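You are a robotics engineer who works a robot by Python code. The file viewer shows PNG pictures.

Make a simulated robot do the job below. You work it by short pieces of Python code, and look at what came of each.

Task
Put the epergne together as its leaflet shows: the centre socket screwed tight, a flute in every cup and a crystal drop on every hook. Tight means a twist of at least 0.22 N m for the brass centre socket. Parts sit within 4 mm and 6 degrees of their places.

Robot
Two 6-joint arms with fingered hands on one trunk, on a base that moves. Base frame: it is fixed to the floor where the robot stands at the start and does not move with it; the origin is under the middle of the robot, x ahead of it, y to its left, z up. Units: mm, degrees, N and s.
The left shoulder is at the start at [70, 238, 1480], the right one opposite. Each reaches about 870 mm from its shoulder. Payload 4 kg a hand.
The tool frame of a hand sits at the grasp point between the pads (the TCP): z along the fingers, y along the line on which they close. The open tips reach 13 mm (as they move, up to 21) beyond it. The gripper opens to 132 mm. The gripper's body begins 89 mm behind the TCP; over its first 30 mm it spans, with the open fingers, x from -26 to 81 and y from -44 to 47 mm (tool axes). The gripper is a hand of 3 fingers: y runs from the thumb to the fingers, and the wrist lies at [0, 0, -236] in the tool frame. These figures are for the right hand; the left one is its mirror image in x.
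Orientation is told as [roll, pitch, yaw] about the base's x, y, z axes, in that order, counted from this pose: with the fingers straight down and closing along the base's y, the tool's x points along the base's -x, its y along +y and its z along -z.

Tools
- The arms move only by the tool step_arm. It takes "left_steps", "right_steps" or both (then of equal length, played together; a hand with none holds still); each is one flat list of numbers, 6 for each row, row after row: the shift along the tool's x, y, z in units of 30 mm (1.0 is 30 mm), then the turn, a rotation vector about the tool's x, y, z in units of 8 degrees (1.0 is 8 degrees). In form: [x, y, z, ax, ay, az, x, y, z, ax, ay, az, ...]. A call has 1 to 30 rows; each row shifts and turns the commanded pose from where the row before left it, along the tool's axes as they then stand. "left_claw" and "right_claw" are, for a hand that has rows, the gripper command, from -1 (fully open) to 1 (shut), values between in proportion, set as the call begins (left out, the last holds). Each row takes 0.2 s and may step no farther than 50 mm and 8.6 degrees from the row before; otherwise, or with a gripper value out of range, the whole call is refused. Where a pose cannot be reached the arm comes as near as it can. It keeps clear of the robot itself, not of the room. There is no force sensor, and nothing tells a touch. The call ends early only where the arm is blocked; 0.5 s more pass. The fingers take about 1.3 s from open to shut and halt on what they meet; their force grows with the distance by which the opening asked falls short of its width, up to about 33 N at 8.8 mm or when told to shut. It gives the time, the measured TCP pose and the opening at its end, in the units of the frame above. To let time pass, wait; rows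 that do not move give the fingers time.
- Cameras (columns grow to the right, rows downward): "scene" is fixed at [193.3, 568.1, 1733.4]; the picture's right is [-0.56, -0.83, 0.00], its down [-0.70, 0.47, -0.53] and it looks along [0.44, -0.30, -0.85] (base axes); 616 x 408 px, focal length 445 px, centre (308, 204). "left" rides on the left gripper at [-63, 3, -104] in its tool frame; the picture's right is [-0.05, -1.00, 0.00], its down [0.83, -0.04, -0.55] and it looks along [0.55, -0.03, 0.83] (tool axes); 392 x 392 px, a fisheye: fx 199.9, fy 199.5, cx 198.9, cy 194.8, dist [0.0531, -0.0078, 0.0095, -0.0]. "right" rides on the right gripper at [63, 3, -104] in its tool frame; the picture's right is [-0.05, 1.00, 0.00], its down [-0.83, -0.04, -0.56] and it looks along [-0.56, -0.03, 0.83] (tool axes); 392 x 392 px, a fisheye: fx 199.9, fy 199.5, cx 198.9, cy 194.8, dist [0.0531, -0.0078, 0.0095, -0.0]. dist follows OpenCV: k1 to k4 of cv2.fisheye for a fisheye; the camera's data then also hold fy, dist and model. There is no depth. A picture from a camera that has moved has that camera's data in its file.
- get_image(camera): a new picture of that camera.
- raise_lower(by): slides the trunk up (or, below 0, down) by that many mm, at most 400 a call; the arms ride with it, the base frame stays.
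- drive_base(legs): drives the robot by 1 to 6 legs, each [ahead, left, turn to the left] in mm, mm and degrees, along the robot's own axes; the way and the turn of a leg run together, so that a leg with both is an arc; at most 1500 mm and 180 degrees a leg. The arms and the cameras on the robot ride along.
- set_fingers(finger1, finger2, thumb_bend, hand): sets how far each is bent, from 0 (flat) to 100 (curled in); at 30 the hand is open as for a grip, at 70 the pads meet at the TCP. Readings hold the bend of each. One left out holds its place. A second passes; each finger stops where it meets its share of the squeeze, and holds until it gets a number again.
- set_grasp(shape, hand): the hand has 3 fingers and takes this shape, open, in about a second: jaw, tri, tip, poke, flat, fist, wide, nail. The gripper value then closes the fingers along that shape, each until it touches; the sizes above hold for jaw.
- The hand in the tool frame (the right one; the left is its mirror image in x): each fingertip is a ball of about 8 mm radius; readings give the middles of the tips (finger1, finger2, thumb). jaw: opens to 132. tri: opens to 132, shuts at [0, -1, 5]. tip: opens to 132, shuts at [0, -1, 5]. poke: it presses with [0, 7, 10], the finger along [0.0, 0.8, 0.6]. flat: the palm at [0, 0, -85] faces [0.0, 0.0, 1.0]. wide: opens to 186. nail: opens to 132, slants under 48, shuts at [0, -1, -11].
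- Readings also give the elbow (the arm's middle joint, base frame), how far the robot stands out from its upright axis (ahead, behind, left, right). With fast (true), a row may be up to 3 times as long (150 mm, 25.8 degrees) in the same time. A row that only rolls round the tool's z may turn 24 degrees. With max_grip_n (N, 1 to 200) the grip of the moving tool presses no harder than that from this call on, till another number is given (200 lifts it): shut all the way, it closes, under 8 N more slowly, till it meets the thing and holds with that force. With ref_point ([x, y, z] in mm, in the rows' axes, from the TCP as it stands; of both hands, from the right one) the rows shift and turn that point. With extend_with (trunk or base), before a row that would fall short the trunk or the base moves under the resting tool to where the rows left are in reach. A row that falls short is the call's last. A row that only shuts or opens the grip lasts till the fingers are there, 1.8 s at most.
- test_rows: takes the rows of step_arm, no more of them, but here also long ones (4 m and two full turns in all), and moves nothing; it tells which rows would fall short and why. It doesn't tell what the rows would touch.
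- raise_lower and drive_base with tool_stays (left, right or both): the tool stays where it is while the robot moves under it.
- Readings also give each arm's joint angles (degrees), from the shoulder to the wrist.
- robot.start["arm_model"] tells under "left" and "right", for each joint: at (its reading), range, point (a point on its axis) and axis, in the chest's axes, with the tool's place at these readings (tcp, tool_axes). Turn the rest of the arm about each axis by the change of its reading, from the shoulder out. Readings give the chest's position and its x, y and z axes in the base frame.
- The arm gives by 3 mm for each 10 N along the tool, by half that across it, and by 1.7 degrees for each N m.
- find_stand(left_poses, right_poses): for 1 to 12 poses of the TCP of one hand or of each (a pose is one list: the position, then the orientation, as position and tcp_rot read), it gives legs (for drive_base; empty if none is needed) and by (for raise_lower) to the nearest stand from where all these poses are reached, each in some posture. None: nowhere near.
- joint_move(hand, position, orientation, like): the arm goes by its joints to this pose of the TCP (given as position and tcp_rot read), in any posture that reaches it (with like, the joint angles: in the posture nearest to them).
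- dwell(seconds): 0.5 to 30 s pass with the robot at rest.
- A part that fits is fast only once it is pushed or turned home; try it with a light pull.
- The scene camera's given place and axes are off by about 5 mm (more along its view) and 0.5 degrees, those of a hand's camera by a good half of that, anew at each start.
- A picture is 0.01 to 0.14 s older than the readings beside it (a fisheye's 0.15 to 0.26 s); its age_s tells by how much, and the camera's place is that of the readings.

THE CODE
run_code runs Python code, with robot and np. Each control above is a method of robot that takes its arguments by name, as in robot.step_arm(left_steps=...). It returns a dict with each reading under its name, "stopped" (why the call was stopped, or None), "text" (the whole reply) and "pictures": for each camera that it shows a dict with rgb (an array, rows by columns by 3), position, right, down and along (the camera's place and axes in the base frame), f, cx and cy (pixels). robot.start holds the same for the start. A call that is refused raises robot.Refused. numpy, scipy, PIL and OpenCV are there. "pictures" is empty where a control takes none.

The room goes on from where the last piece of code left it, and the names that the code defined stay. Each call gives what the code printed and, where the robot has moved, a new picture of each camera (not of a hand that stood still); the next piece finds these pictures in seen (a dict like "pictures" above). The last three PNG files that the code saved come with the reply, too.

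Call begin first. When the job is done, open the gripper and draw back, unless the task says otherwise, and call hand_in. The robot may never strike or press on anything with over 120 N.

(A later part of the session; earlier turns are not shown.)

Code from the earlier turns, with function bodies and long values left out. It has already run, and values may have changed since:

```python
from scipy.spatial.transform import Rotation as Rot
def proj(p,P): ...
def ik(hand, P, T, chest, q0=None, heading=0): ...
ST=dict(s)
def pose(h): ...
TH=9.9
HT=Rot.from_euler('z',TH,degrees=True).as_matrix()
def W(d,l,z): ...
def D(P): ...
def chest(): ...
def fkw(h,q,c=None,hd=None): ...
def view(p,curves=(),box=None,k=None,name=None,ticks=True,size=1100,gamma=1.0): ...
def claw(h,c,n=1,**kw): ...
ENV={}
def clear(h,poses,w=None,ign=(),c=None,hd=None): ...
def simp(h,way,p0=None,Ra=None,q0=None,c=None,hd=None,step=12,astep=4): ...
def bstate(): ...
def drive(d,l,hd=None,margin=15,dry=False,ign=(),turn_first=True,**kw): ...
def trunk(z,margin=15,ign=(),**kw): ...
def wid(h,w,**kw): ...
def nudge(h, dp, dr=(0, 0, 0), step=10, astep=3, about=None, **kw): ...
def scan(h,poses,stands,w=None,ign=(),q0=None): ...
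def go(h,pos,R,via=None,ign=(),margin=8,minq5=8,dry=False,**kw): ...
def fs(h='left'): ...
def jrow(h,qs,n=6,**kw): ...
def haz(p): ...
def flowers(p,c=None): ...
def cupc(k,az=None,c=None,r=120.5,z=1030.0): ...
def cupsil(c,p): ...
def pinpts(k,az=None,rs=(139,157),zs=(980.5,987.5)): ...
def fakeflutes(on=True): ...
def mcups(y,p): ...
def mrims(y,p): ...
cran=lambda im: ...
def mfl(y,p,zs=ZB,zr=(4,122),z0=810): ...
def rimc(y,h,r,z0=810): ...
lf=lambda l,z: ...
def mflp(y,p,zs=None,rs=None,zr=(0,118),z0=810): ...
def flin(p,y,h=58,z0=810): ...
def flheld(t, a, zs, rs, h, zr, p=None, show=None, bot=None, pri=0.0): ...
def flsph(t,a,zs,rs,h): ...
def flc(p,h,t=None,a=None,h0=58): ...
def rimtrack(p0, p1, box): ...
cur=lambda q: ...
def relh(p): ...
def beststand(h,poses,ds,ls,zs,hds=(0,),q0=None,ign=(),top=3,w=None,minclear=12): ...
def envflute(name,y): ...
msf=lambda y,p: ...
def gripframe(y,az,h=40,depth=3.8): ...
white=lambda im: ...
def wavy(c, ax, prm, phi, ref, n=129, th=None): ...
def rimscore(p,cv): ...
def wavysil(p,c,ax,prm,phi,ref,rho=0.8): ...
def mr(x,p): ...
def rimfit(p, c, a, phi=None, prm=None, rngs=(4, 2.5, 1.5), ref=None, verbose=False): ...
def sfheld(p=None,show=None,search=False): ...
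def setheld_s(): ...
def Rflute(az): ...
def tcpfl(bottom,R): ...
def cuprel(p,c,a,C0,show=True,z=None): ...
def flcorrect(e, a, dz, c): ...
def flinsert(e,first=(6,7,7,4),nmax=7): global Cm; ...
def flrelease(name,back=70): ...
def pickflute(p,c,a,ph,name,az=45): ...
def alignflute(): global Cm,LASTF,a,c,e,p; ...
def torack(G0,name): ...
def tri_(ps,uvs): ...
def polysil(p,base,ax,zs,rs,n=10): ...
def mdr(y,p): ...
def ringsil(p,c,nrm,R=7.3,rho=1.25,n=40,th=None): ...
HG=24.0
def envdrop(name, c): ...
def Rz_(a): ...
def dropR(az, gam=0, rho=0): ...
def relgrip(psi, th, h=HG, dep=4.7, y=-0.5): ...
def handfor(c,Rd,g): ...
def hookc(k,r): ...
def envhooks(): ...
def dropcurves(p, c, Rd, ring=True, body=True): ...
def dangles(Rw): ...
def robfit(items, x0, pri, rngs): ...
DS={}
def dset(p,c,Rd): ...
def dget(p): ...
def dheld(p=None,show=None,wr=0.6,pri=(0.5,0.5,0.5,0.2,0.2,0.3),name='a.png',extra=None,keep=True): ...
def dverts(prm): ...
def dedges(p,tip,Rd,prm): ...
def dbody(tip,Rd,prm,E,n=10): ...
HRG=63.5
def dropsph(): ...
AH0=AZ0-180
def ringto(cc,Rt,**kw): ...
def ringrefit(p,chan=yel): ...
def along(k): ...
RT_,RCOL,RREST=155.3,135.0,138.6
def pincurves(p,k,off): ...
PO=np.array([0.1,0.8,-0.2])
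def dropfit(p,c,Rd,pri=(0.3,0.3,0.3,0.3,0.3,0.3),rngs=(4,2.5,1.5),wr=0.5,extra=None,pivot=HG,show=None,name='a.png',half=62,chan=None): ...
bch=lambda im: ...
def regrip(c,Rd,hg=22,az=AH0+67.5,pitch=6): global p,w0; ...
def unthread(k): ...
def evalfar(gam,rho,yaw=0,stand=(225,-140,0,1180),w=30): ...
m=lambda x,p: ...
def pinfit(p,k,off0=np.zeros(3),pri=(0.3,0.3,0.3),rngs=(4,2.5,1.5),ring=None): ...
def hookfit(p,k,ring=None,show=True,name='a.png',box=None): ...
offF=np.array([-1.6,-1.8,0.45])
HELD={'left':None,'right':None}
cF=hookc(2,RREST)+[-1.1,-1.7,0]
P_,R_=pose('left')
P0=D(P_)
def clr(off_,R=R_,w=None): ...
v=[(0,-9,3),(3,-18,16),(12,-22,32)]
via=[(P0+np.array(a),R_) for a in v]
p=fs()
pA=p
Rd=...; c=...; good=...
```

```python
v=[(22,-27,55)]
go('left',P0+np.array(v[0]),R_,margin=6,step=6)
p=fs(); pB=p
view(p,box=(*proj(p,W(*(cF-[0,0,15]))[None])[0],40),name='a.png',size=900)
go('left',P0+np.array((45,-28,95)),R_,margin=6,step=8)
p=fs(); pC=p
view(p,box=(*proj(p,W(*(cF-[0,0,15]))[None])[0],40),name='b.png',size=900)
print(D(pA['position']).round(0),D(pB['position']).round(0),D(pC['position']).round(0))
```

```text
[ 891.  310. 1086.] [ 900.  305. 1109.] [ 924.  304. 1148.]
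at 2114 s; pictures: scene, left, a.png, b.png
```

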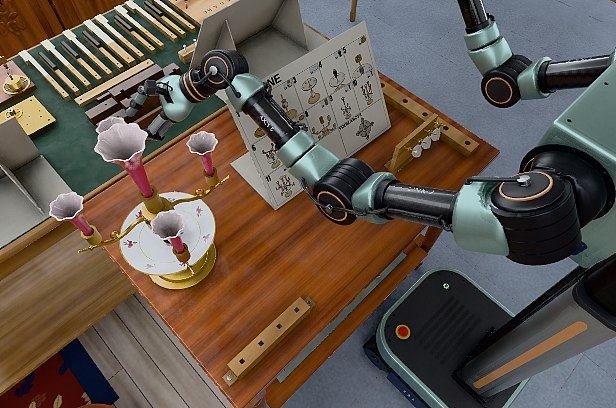

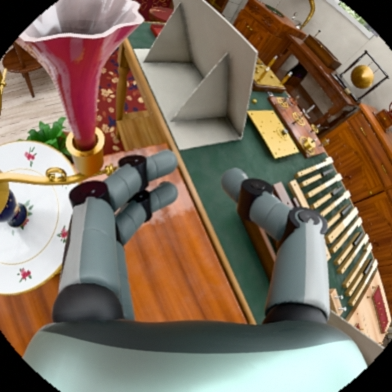

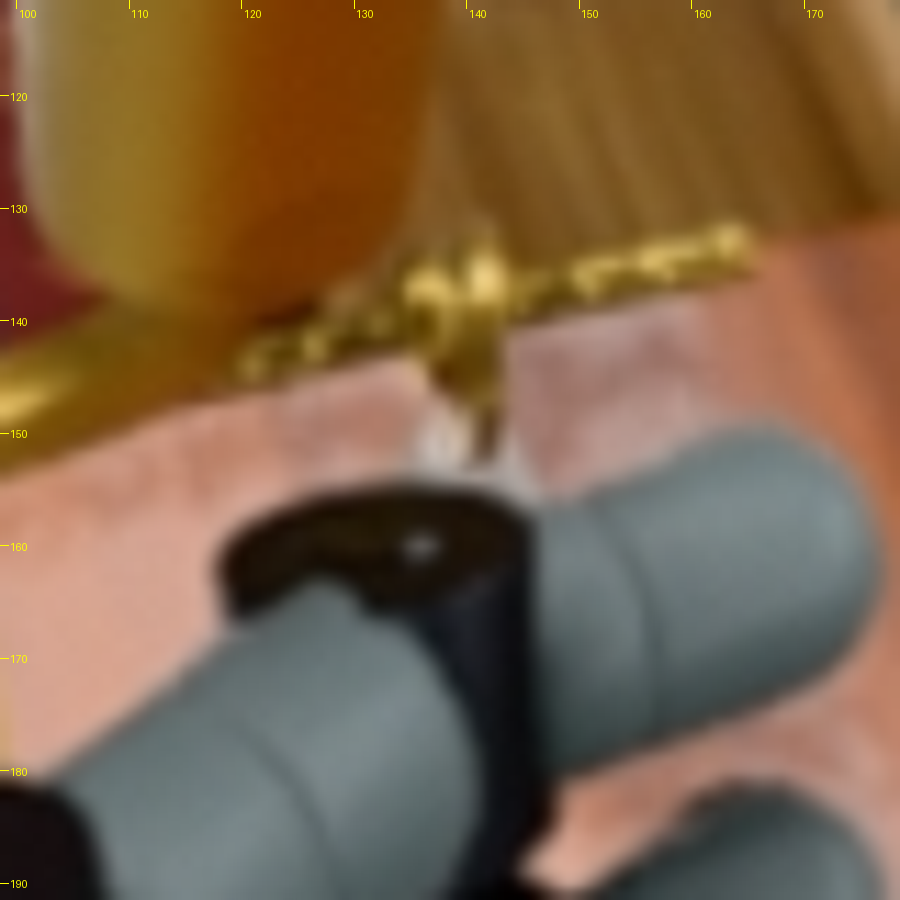

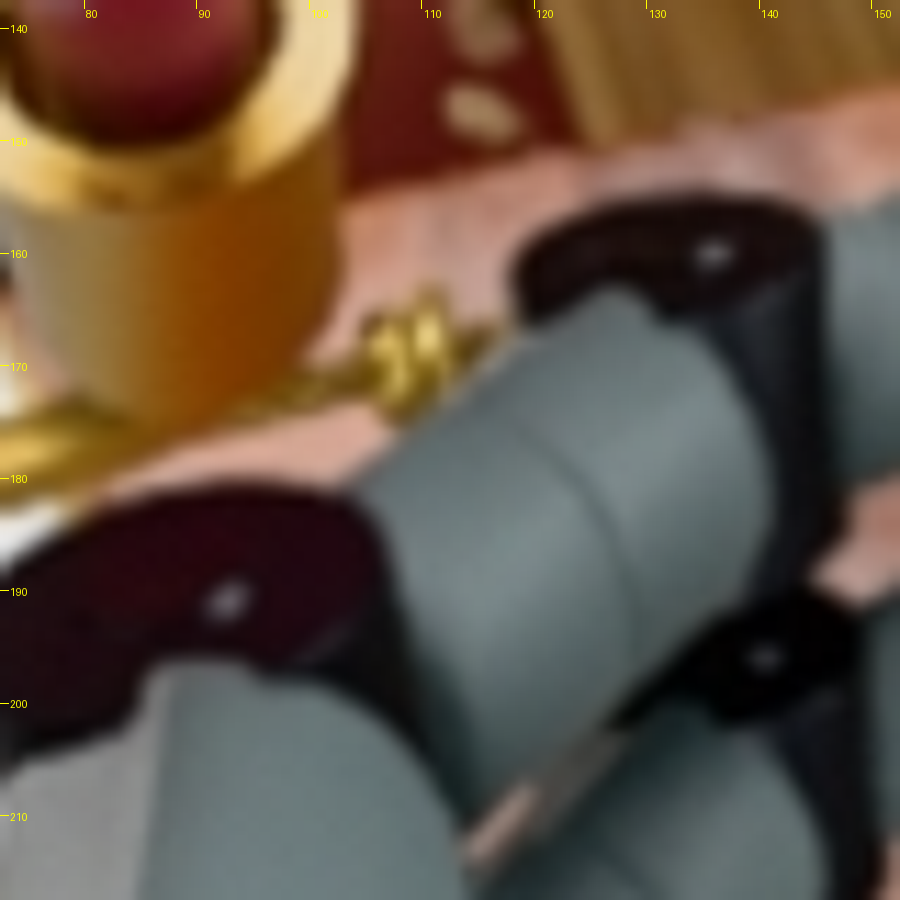

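```python
print(bstate(),chest(),ST['left_joint angles'],ST['right_joint angles'],D(pose('left')[0]))
```

```text
[ 221.03 -137.65   -0.1 ] (array([ 246.2,  -99.7, 1230. ]), 9.8) [51.7, 9.8, 0.0, 63.7, -34.1, -72.3, 155.9] [42.8, -1.4, 0.0, 94.1, 60.0, -80.7, 52.2] [ 983.23  337.28 1042.8 ]
at 2114 s; pictures: none, as the robot has not moved
```

```python
go('left',P0+np.array((57,-32,190)),R_,margin=12,step=20)
jrow('right',[[5,8,0,138,0,-35,90]],dry=True)
drive(-74,-138,dry=True)
drive(221,-300,dry=True)
print(ST['left_joint angles'])
```

```text
err 0.0 minq5 35 dq 3 qend [  5.   8.   0. 138.  -0. -35.  90.] clear {}
base clear 31 {'left': {'f2': (22.1, 'fing', 0), 'f1': (5.3, 'fing', 0), 'f4': (37.1, 'fing', 0), 'f0': (52.1, 'fing', 0)}, 'right': {}}
base clear 31 {'left': {'f2': (37.5, 'fing', 0)}, 'right': {}}
[63.4, 9.0, 0.0, 59.9, -34.3, -78.0, 150.3]
at 2115 s; pictures: scene, left
```

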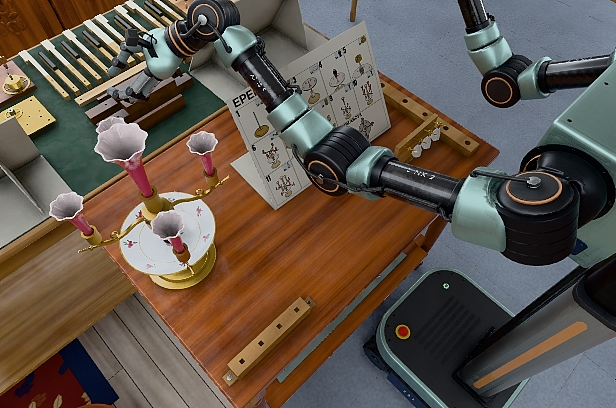

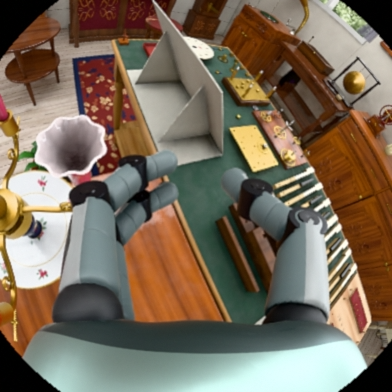

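```python
jrow('right',[[5,8,0,138,0,-35,90]])
trunk(1290)
drive(150,-330); drive(-74,-520); print(bstate())
g=relgrip(-22.5,6); c0=np.array([611.6,-191,877.]); Pp,Rp=handfor(c0,dropR(0),g); zt=D(Rp[:,2])
scan('left',[(Pp-zt*70,Rp),(Pp,Rp)],[(-74,-520,0,1090),(-74,-520,0,1200)],w=29,q0=[3,25,0,110,39,-45,77])
print(ST['left_joint angles'],[ (k,np.round(ENV[k].data.mean(0))) for k in ('drop0','drop1','drop2')])
```

```text
base d 221 l -138 heading -0.1 chest z 1290
base d 147 l -335 heading 0.0 chest z 1290
base d -72 l -514 heading 0.0 chest z 1291
[ -71.97 -514.18    0.  ]
(-74, -520, 0, 1090) err 0 [ -4.  47.   0. 101. 103. -17.  34.] [ 10.  32.   0.  90.  86. -28.  37.] minq5 17 {'drop1': (0.8, 'fing'), 'droprack': (1.7, 'fing'), 'drop2': (2.5, 'fing'), 'rackpins': (17.6, 'fing'), 'table': (29.2, 'hand'), 'drop0': (39.2, 'fing')}
(-74, -520, 0, 1200) err 0 [ -2.  33.   0.  84. 124. -26.  -3.] [ 11.  24.   0.  72. 111. -30.  -1.] minq5 26 {'drop1': (0.8, 'fing'), 'droprack': (1.7, 'fing'), 'drop2': (2.5, 'fing'), 'rackpins': (17.6, 'fing'), 'table': (29.2, 'hand'), 'drop0': (39.2, 'fing')}
[63.2, 8.9, 0.0, 59.9, -34.7, -77.8, 150.3] [('drop0', array([ 612., -271.,  839.])), ('drop1', array([ 612., -231.,  839.])), ('drop2', array([ 612., -191.,  839.]))]
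at 2124 s; pictures: scene, right, left
```

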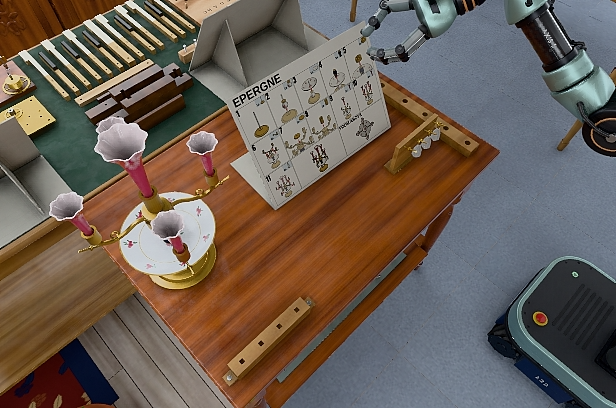

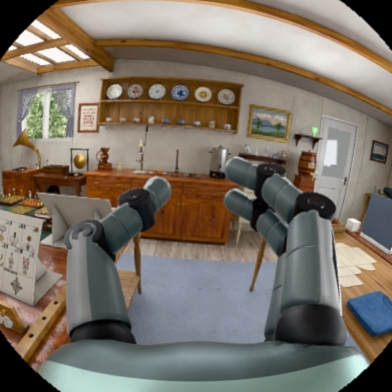

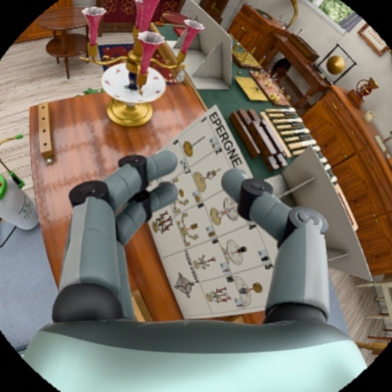

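```python
c1=W(*bstate()[:2],1090)+Rot.from_euler('z',TH,degrees=True).apply([3,0,0])
qp,e=ik('left',W(*(Pp-zt*70+[0,0,30])),Rp,c1,[-4,47,0,101,103,-17,34],TH); print(qp.round(0),e)
qm=[3,25,0,110,39,-45,77]; qg=[26,11,0,91,-58,-65,147]
jrow('left',[[30,15,0,90,-20,-62,125],qm,list(qp)],dry=True)
for q in ([30,15,0,90,-20,-62,125],qm,list(qp)): print(D(fkw('left',q)[0]).round(0))
```

```text
[ -5.  51.   0. 106.  93. -15.  49.] 1.6453467267549246e-11
err 0.0 minq5 15 dq 5 qend [ -5.  51.   0. 106.  93. -15.  49.] clear {}
[ 650.  -70. 1080.]
[ 554. -247. 1000.]
[ 544. -165. 1076.]
at 2124 s; pictures: scene
```

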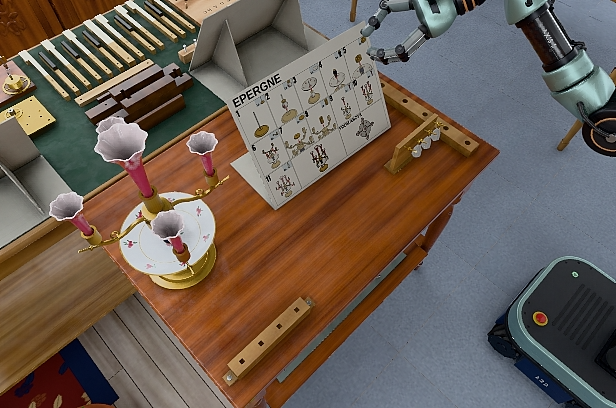

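```python
zt_=1140
c1=W(*bstate()[:2],zt_)+Rot.from_euler('z',TH,degrees=True).apply([3,0,0])
qp,e=ik('left',W(*(Pp-zt*55+[0,0,5])),Rp,c1,[-4,47,0,101,103,-17,34],TH); print(qp.round(0),e)
jrow('left',[[30,15,0,90,-20,-62,125],qm,list(qp)])
print(ST['left_joint angles'])
trunk(zt_); wid('left',29)
go('left',Pp-zt*32,Rp,step=10)
p=fs(); print(ST['left_joint angles'])
c,Rd,x,good=dropfit(p,W(*c0),dropR(0),pri=(0.8,0.3,0.8,10,10,10),wr=0,chan=bch,pivot=HRG,show=[],name='a.png',rngs=(6,4,2.5,1.5))
print(D(c).round(1),dangles(Rd),good)
view(p,name='b.png',size=900)
```

```text
[ -1.  37.   0.  94. 105. -22.  21.] 9.770541958427205e-12
[-1.4, 37.7, 0.0, 94.8, 104.3, -21.0, 22.5]
Traceback (most recent call last):
  File "code373", line 6, in <module>
    trunk(zt_); wid('left',29)
    ~~~~~^^^^^
  File "code37", line 46, in trunk
    if any(v[0]<margin for v in cl.values()): raise RuntimeError('trunk bad %s %s'%(h,cl))
                                              ^^^^^^^^^^^^^^^^^^^^^^^^^^^^^^^^^^^^^^^^^^^^
RuntimeError: trunk bad left {'rackpins': (12.5, 'fing', 0), 'drop2': (41.9, 'fing', 0), 'droprack': (51.9, 'fing', 0), 'drop1': (56.5, 'fing', 0)}
at 2130 s; pictures: scene, left
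```

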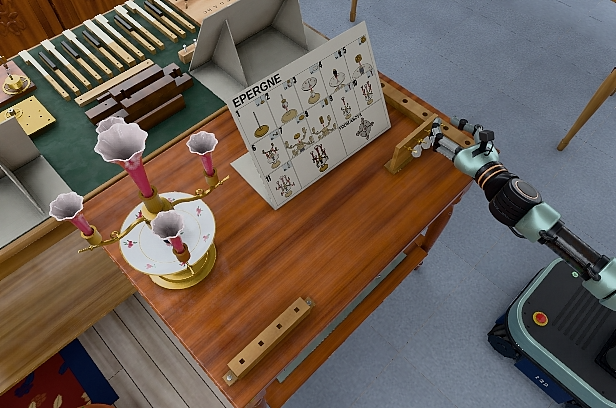

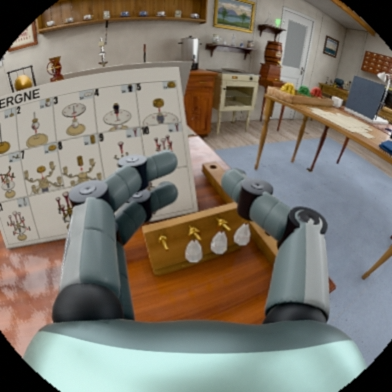

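```python
nudge('left',[-20,4,0])
trunk(zt_); wid('left',29)
go('left',Pp-zt*32,Rp,step=10,margin=5)
p=fs(); print(ST['left_joint angles'])
c,Rd,x,good=dropfit(p,W(*c0),dropR(0),pri=(0.8,0.3,0.8,10,10,10),wr=0,chan=bch,pivot=HRG,show=[],name='a.png',rngs=(6,4,2.5,1.5))
print(D(c).round(1),dangles(Rd),good)
view(p,name='b.png',size=900)
```

```text
base d -72 l -514 heading 0.0 chest z 1142
[3.0, 33.7, 0.0, 90.2, 101.2, -24.1, 22.2]
[ 611.7 -190.7  876.6] [-9.9  0.  -0. ] [50, 25]
at 2137 s; pictures: scene, right, left, a.png, b.png
```

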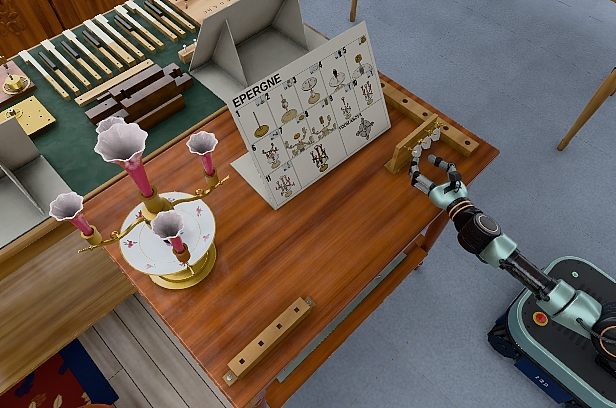

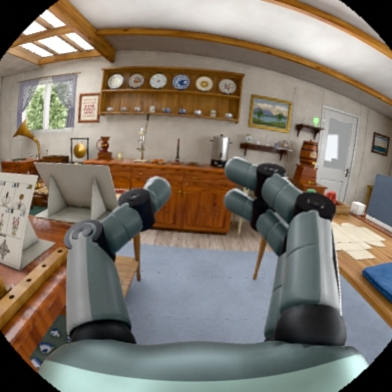

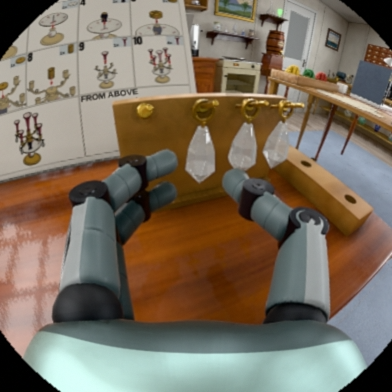

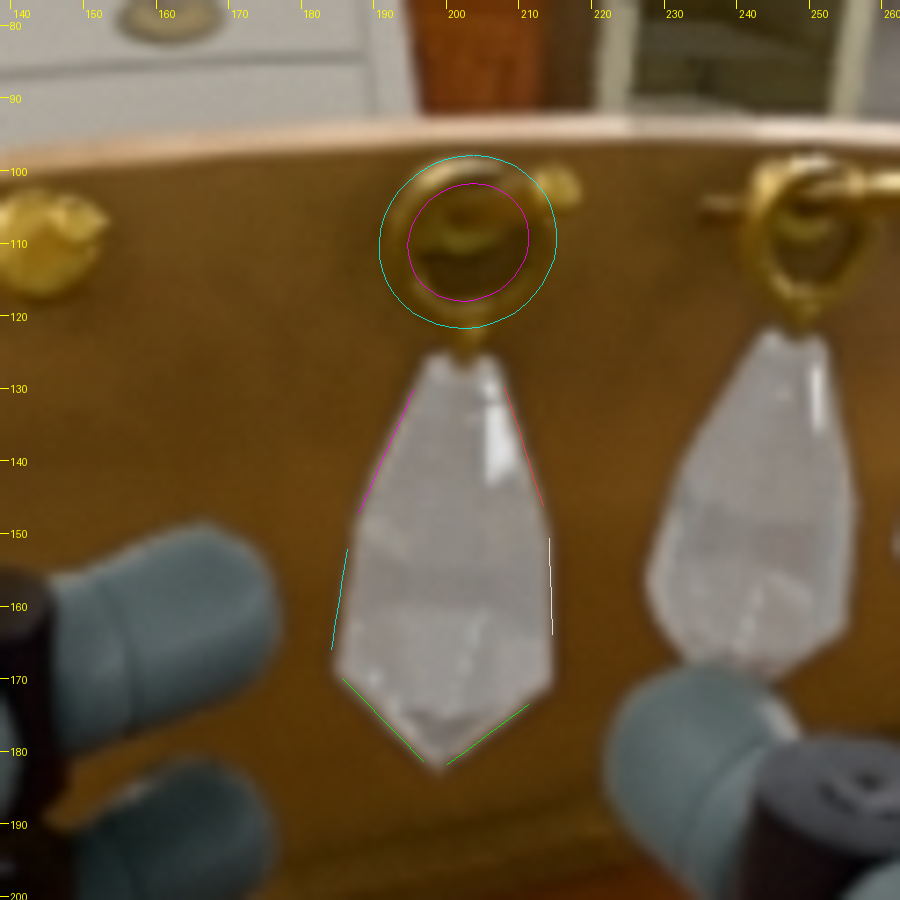

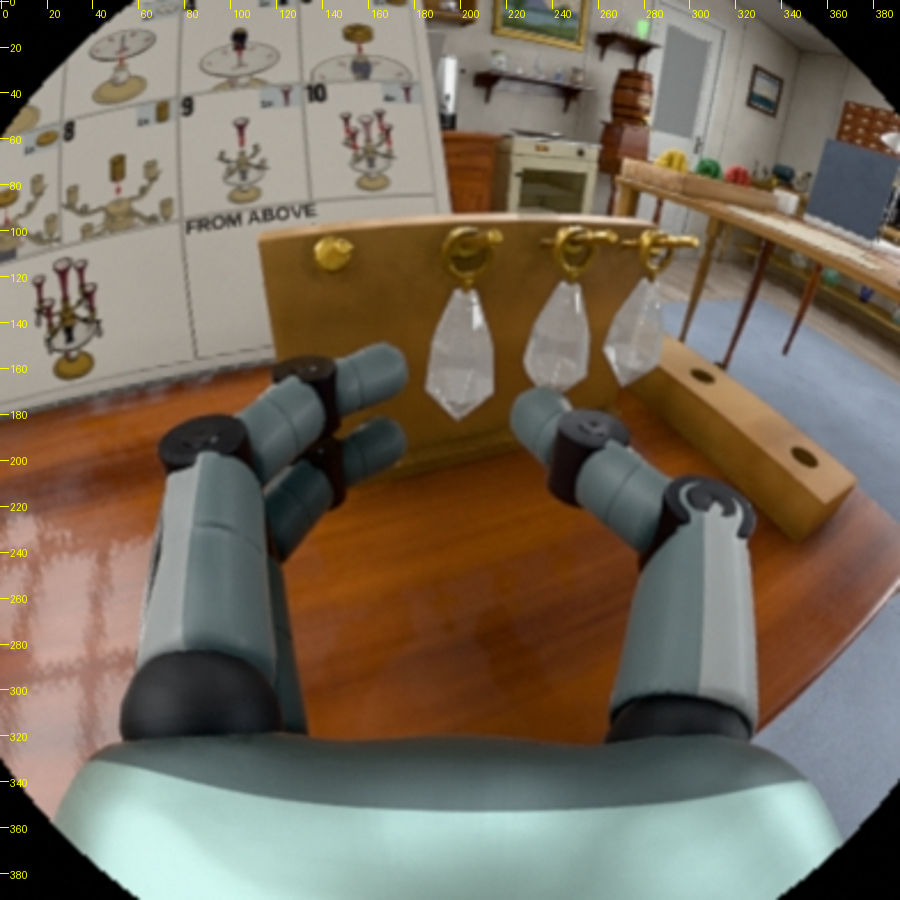

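```python
def rackfit(c,show=None,name='a.png'):
    global p
    p=fs(); c,Rd,x,good=dropfit(p,c,HT@dropR(0),pri=(0.8,0.3,0.8,10,10,10),wr=0,chan=bch,pivot=HRG,show=show,name=name)
    tg=p['R'].T@(c-(HRG-HG)*Rd[:,2]-p['P']); print(D(c).round(1),dangles(Rd),good,'grip pt',tg.round(1)); return c,Rd,tg
tgt=np.array([0,-0.4,4.5])
c,Rd,tg=rackfit(c)
nudge('left',D(p['R']@(tg-tgt-[0,0,12])),step=5)
c,Rd,tg=rackfit(c,show=[],name='b.png')
nudge('left',D(p['R']@(tg-tgt)),step=4)
c,Rd,tg=rackfit(c,show=[])
```

```text
[ 611.5 -190.8  876.8] [ 0.  0. -0.] [59, 22] grip pt [-0.2 -0.9 37.7]
[ 611.4 -190.8  876.6] [ 0.  0. -0.] [59, 18] grip pt [-0.8  0.  16.5]
[ 611.7 -190.6  877.2] [-0. -0.  0.] [60, 23] grip pt [ 0.5 -0.   4.5]
at 2141 s; pictures: scene, left, b.png, a.png
```

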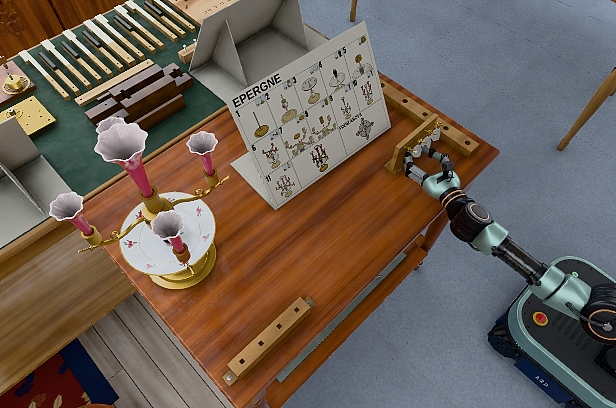

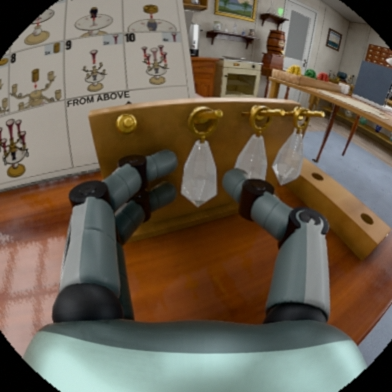

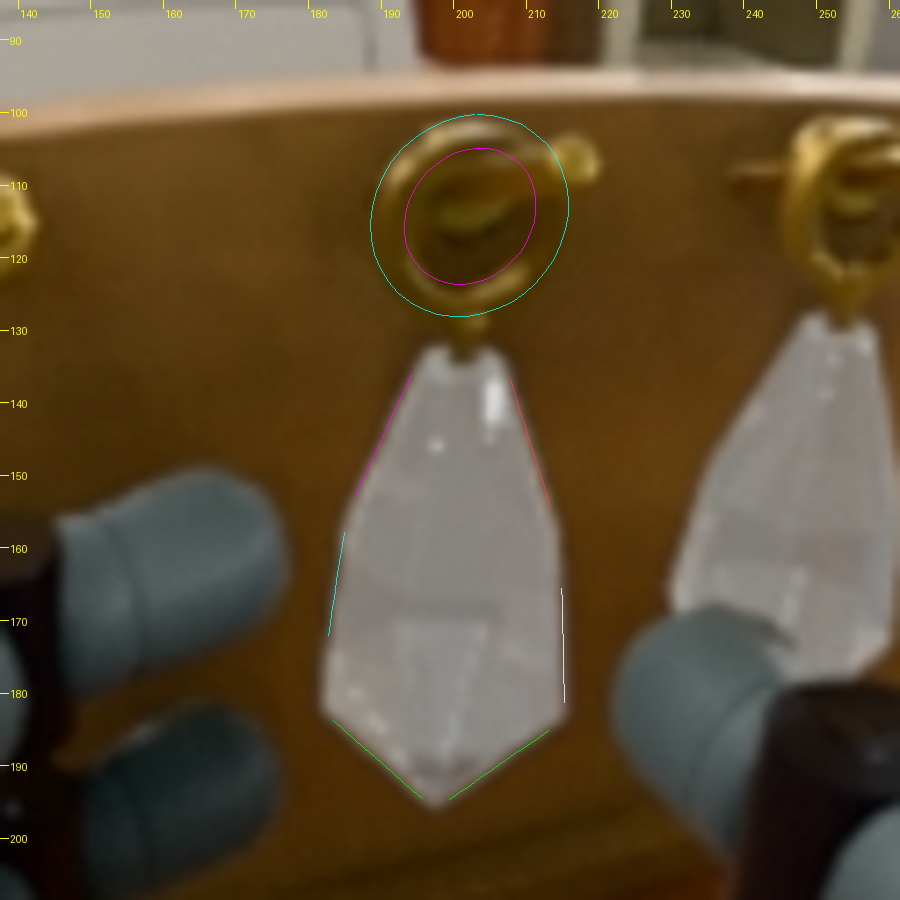

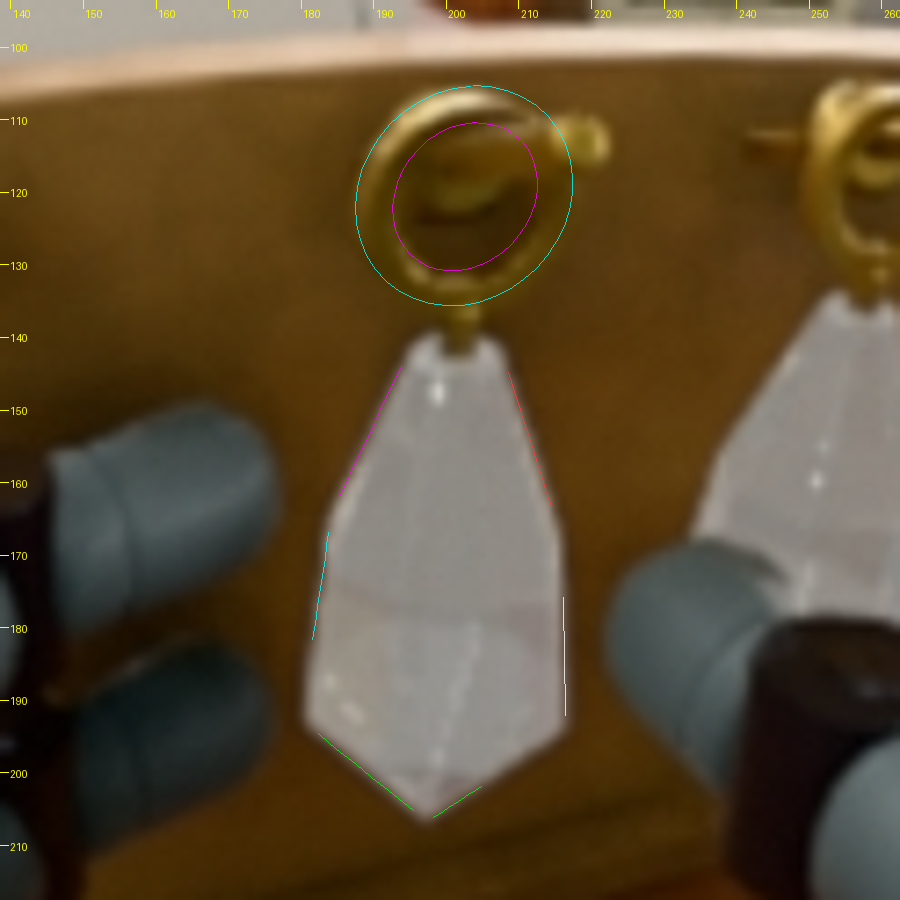

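```python
dset(p,c,Rd); cR=c.copy()
claw('left',1.0,max_grip_n=4); w0=ST['left_width']; print(w0,ST['left_fingertips'])
dheld(show=[],wr=0,pri=(0.8,0.3,0.8,1,0.3,3),name='b.png')
wid('left',w0-3.3,max_grip_n=12); print(ST['left_width'],ST['left_fingertips'])
p,c,Rd=dheld(show=[],wr=0,pri=(0.8,0.3,0.8,1,0.3,3))
```

```text
15.9 [[-12.0, 16.3, 5.0], [11.5, 17.3, 5.4], [0.2, -16.9, 4.5]]
ring [ 611.6 -190.3  877.2] az,gam,rho [-0.  -0.1  0.6] change [ 0.   0.6  0.1  0.6 -0.1 -0. ] grip pt [0.3 0.5 4.3] good [40, 28]
15.5 [[-12.1, 15.6, 4.7], [11.4, 16.6, 5.4], [-0.1, -16.2, 4.4]]
ring [ 611.6 -190.4  877.2] az,gam,rho [-0.1  0.1  1.1] change [-0.2  0.3 -0.1  0.6  0.3 -0. ] grip pt [0.4 0.7 4. ] good [40, 26]
at 2144 s; pictures: scene, left, b.png, a.png
```

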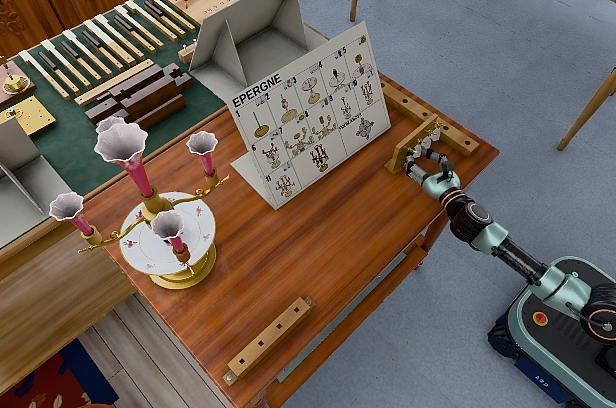

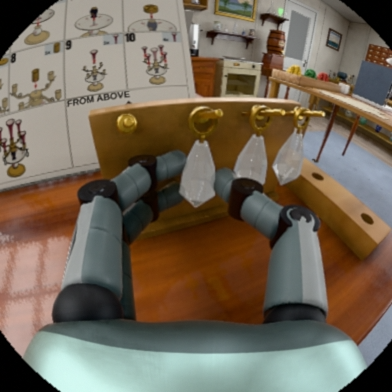

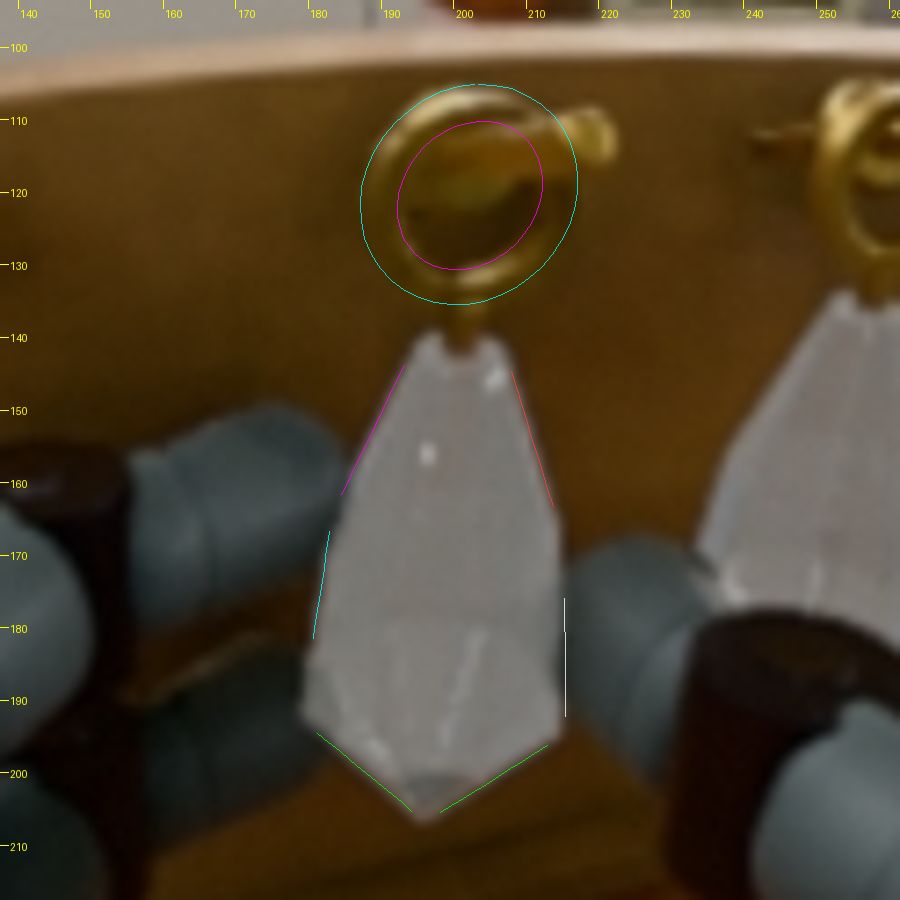

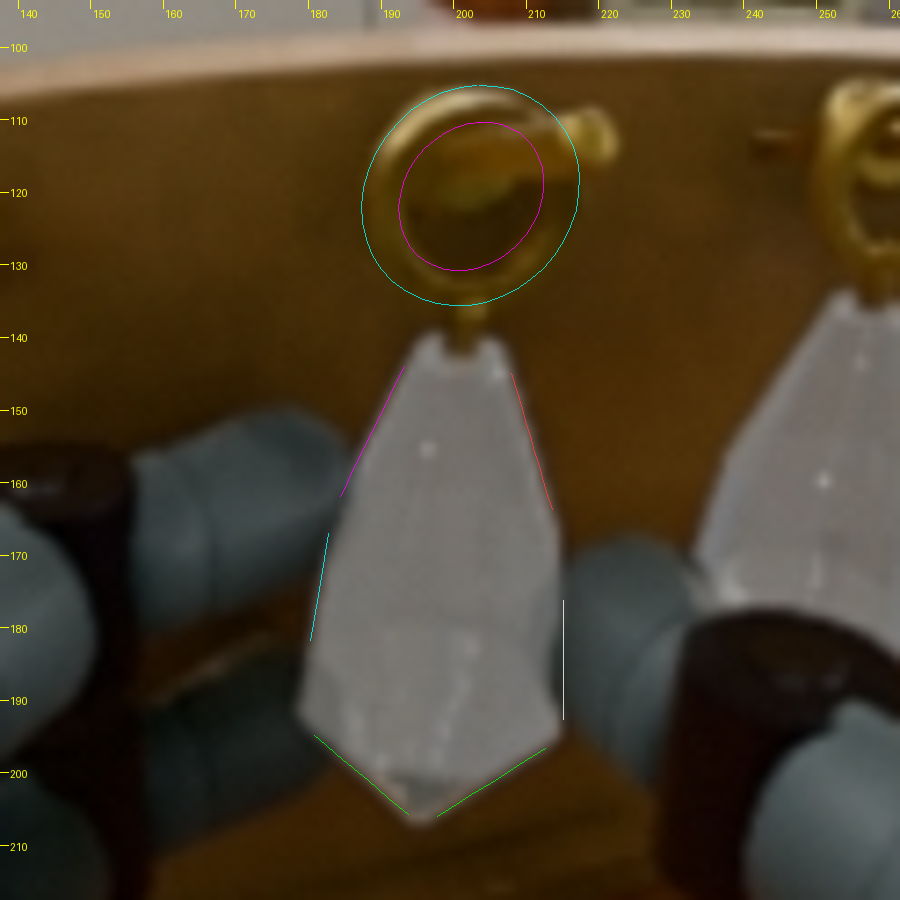

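```python
oR=np.array([-np.cos(np.radians(19)),0,np.sin(np.radians(19))]); kwR=dict(wr=0,pri=(1.5,0.3,0.8,0.8,1.5,3))
nudge('left',oR*1.0+[0,0,4.2],step=2); dheld(show=[],name='b.png',**kwR)
nudge('left',oR*10,step=3.5); dheld(**kwR)
nudge('left',oR*22,step=4); p,c,Rd=dheld(show=[],**kwR); print(ST['left_width'])
ENV.pop('drop2'); dropsph()
```

```text
ring [ 609.9 -190.7  881.8] az,gam,rho [-0.1  0.1  1.5] change [ 0.  -0.  -0.   0.5  0.  -0. ] grip pt [0.4 0.7 4.1] good [41, 16]
ring [ 601.4 -190.3  885.2] az,gam,rho [-0.   0.2  1.7] change [ 0.  -0.  -0.   0.1  0.1 -0. ] grip pt [0.4 0.7 4.1] good [41, 20]
ring [ 580.7 -189.1  892.5] az,gam,rho [-0.   0.2  1.8] change [ 0.1  0.  -0.1  0.1  0.  -0. ] grip pt [0.5 0.7 4.2] good [41, 14]
16.0
at 2149 s; pictures: scene, left, b.png, a.png
```

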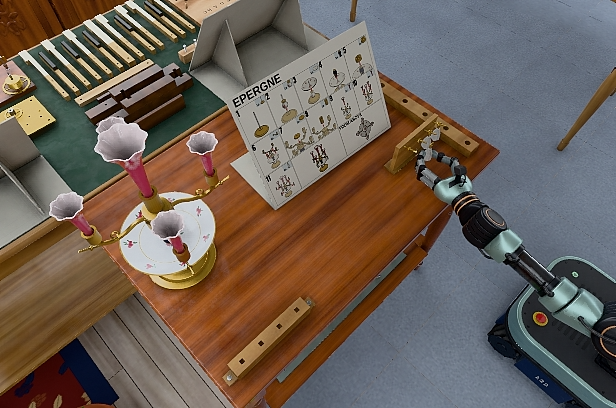

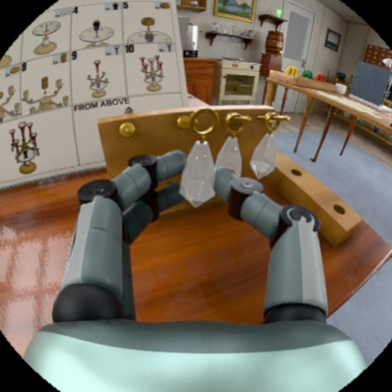

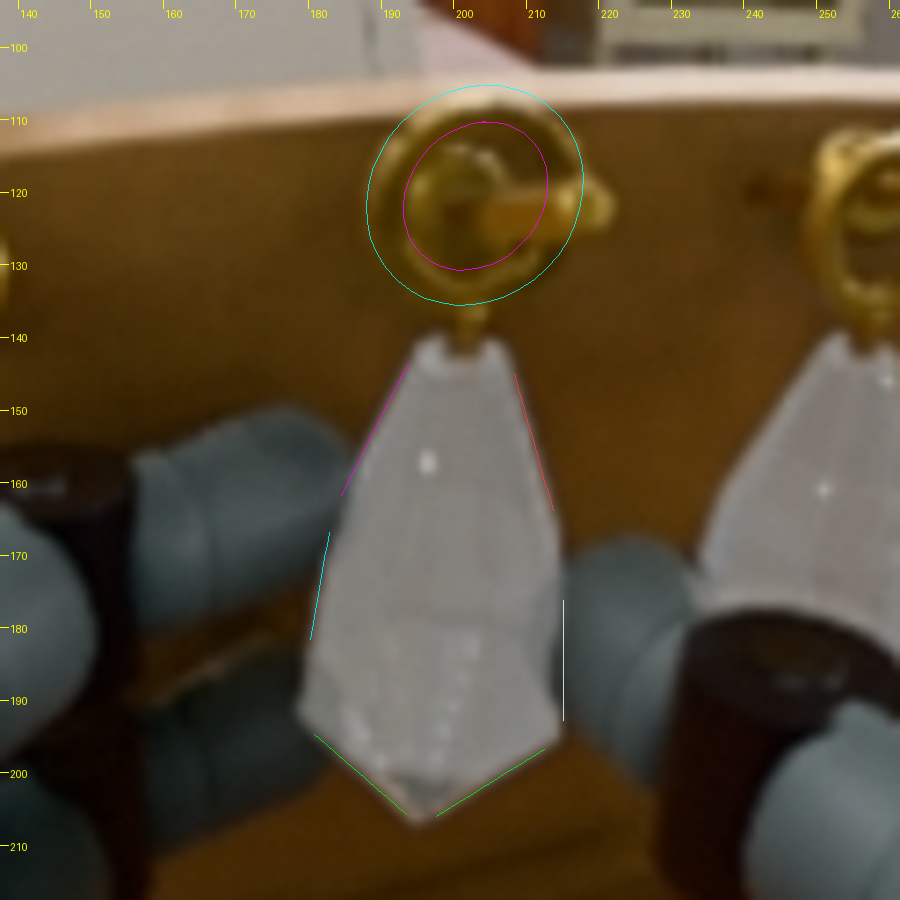

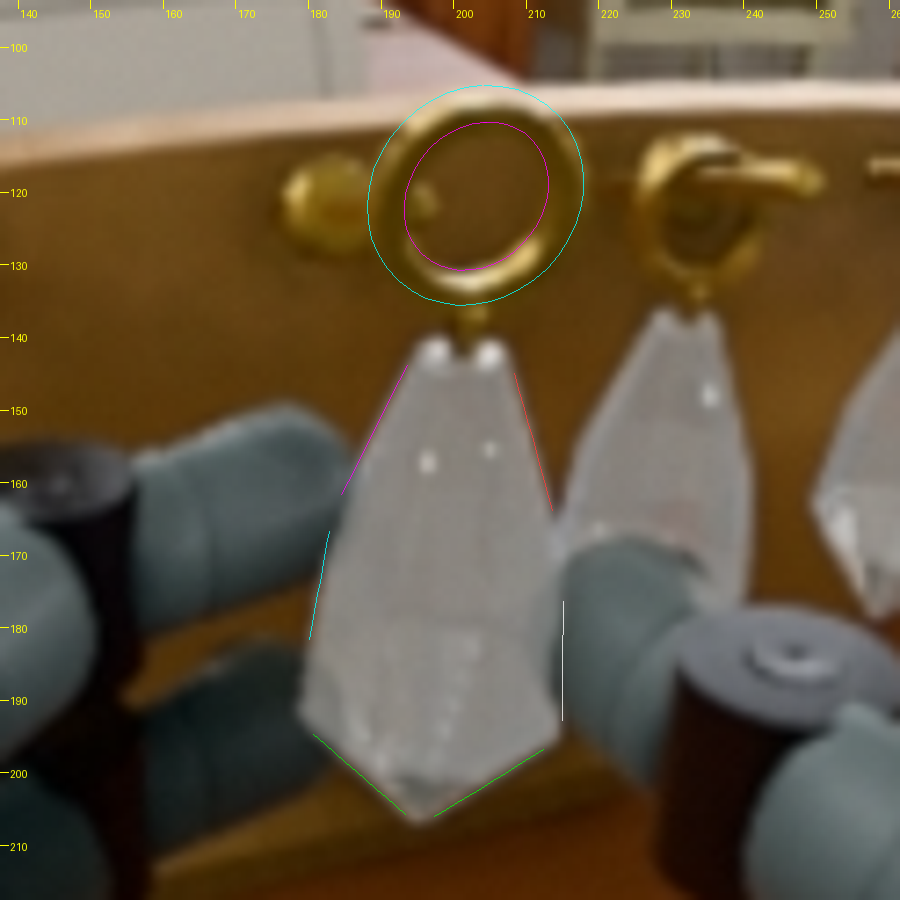

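```python
nudge('left',[-20,5,25],step=6)
trunk(1215)
c,Rd=ringrefit(fs())
ps=[handfor(hookc(0,r)+PO,dropR(AH0),(DS['c'],DS['R'])) for r in (215,165,141)]
h_=HELD['left']; HELD['left']=None
scan('left',ps,[(-50,-30,0,1160),(-50,-30,0,1215),(-50,-60,0,1215)],w=16,q0=ST['left_joint angles']); HELD['left']=h_
drive(-50,-30,dry=True); print(D(pose('left')[0]),ps[0][0])
```

```text
base d -72 l -514 heading 0.0 chest z 1217
ring moved (right, up) [ 0.01 -0.67]
(-50, -30, 0, 1160) err 0 [ 13.  56.   0.  72. 133. -47.  12.] [ 35.  41.   0.  50. 114. -57.   9.] minq5 47 {'m0': (16.9, 'fing'), 'dish': (34.0, 'fing')}
(-50, -30, 0, 1215) err 0 [ 14.  50.   0.  65. 133. -51.   4.] [ 37.  37.   0.  38. 116. -60.  -3.] minq5 51 {'m0': (16.9, 'fing'), 'dish': (34.0, 'fing')}
(-50, -60, 0, 1215) err 0 [ 19.  50.   0.  57. 132. -57.   2.] [ 52.  38.   0.  14. 113. -69. -13.] minq5 57 {'m0': (16.9, 'fing'), 'dish': (34.0, 'fing')}
base clear 80 {'left': {'rackpins': (50.3, 'fing', 0)}, 'right': {}}
[ 557.49 -183.28  953.1 ] [590.28 452.2  971.4 ]
at 2152 s; pictures: scene, right, left
```

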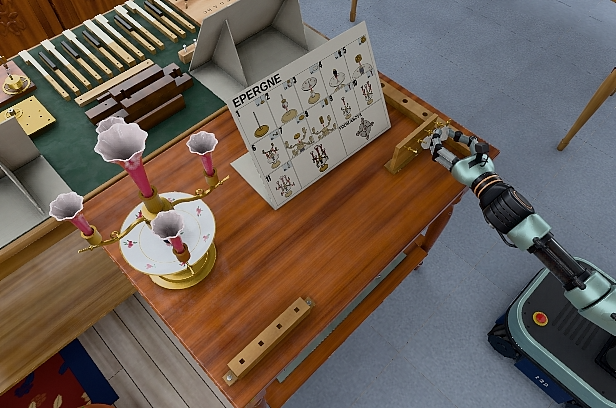

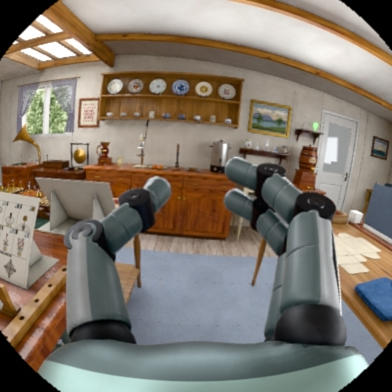

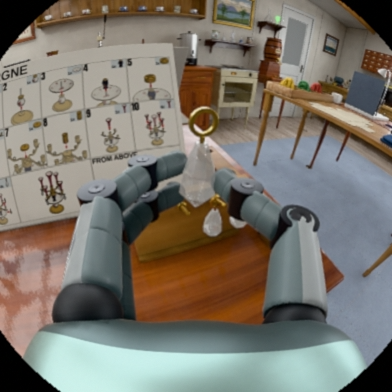

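```python
drive(-50,-30)
ringto(hookc(0,215)+PO+[-10,-15,0],dropR(AH0),step=12,astep=3)
trunk(1170,tool_stays='left')
ringto(hookc(0,192)+PO,dropR(AH0),step=6)
p=fs(); c,Rd=dget(p); print(D(c).round(1),dangles(Rd),ST['left_width'],ST['left_joint angles'])
off=hookfit(p,0,ring=(c,Rd),box=(200,110,90))
```

```text
base d -50 l -30 heading 0.0 chest z 1215
base d -50 l -30 heading 0.0 chest z 1173
[615.2 445.9 999.4] [-9.4  0.2 -0. ] 15.9 [19.0, 50.4, 0.0, 66.4, 126.6, -50.6, 10.9]
pin offset [-1.59  0.84 -0.61] radial 1.7 tang -0.6
at 2162 s; pictures: scene, right, left, a.png
```

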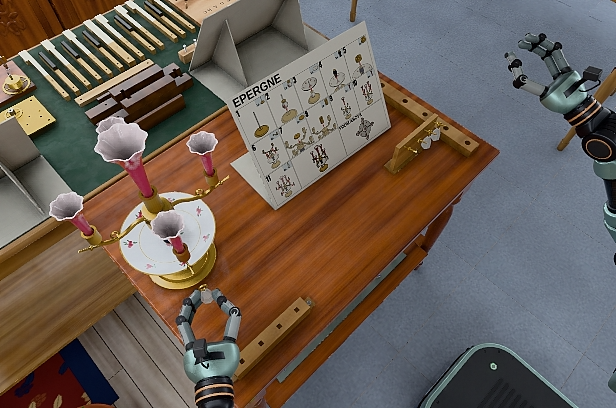

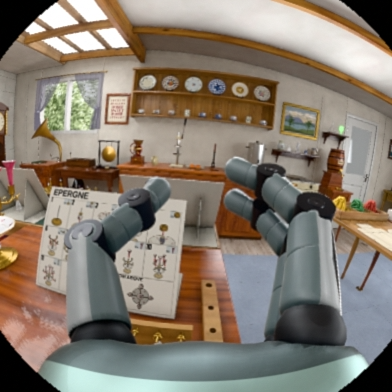

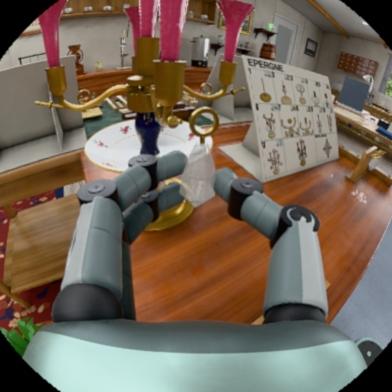

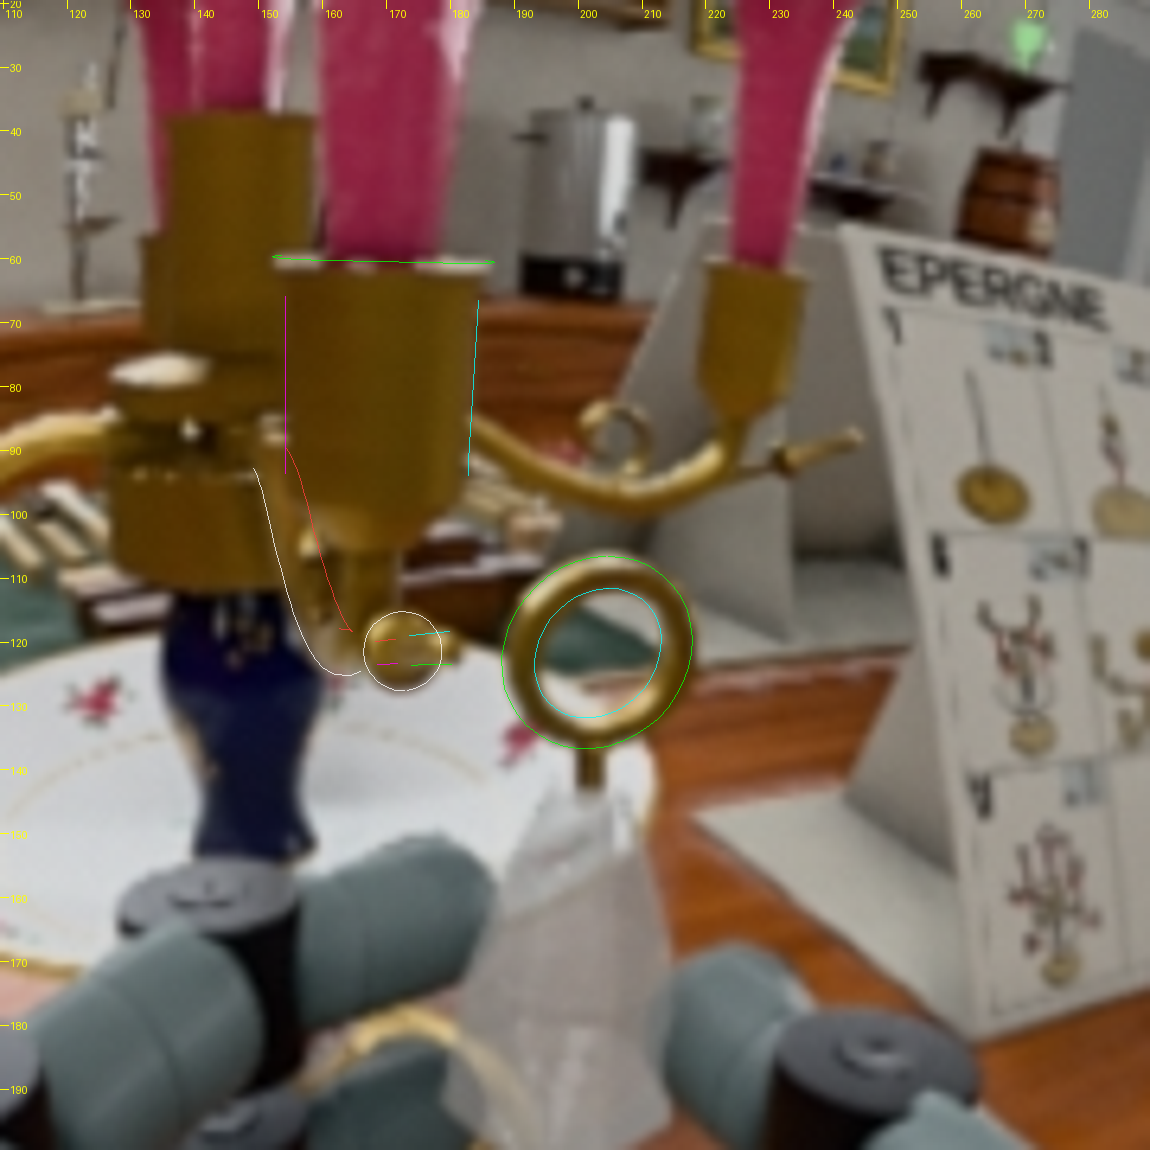

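```python
def ringrel(k,off,c):
    rel=D(c)-(hookc(k,RT_)+off); a=along(k); perp=rel-(rel@a)*a; print('ring',D(c).round(1),'past the tip %.1f'%(rel@a),'perp',perp.round(1)); return rel@a,perp
nudge('left',hookc(0,163)+np.array([-0.5,0.8,-0.4])-D(c),step=5)
p=fs(); c,Rd=dget(p); off=hookfit(p,0,ring=(c,Rd),box=(195,110,60)); s_,perp=ringrel(0,off,c)
```

```text
pin offset [ 0.38  0.59 -1.98] radial -0.3 tang -0.6
ring [645.2 442.2 989.6] past the tip -8.8 perp [0.1 0.1 0.2]
at 2165 s; pictures: scene, left, a.png
```

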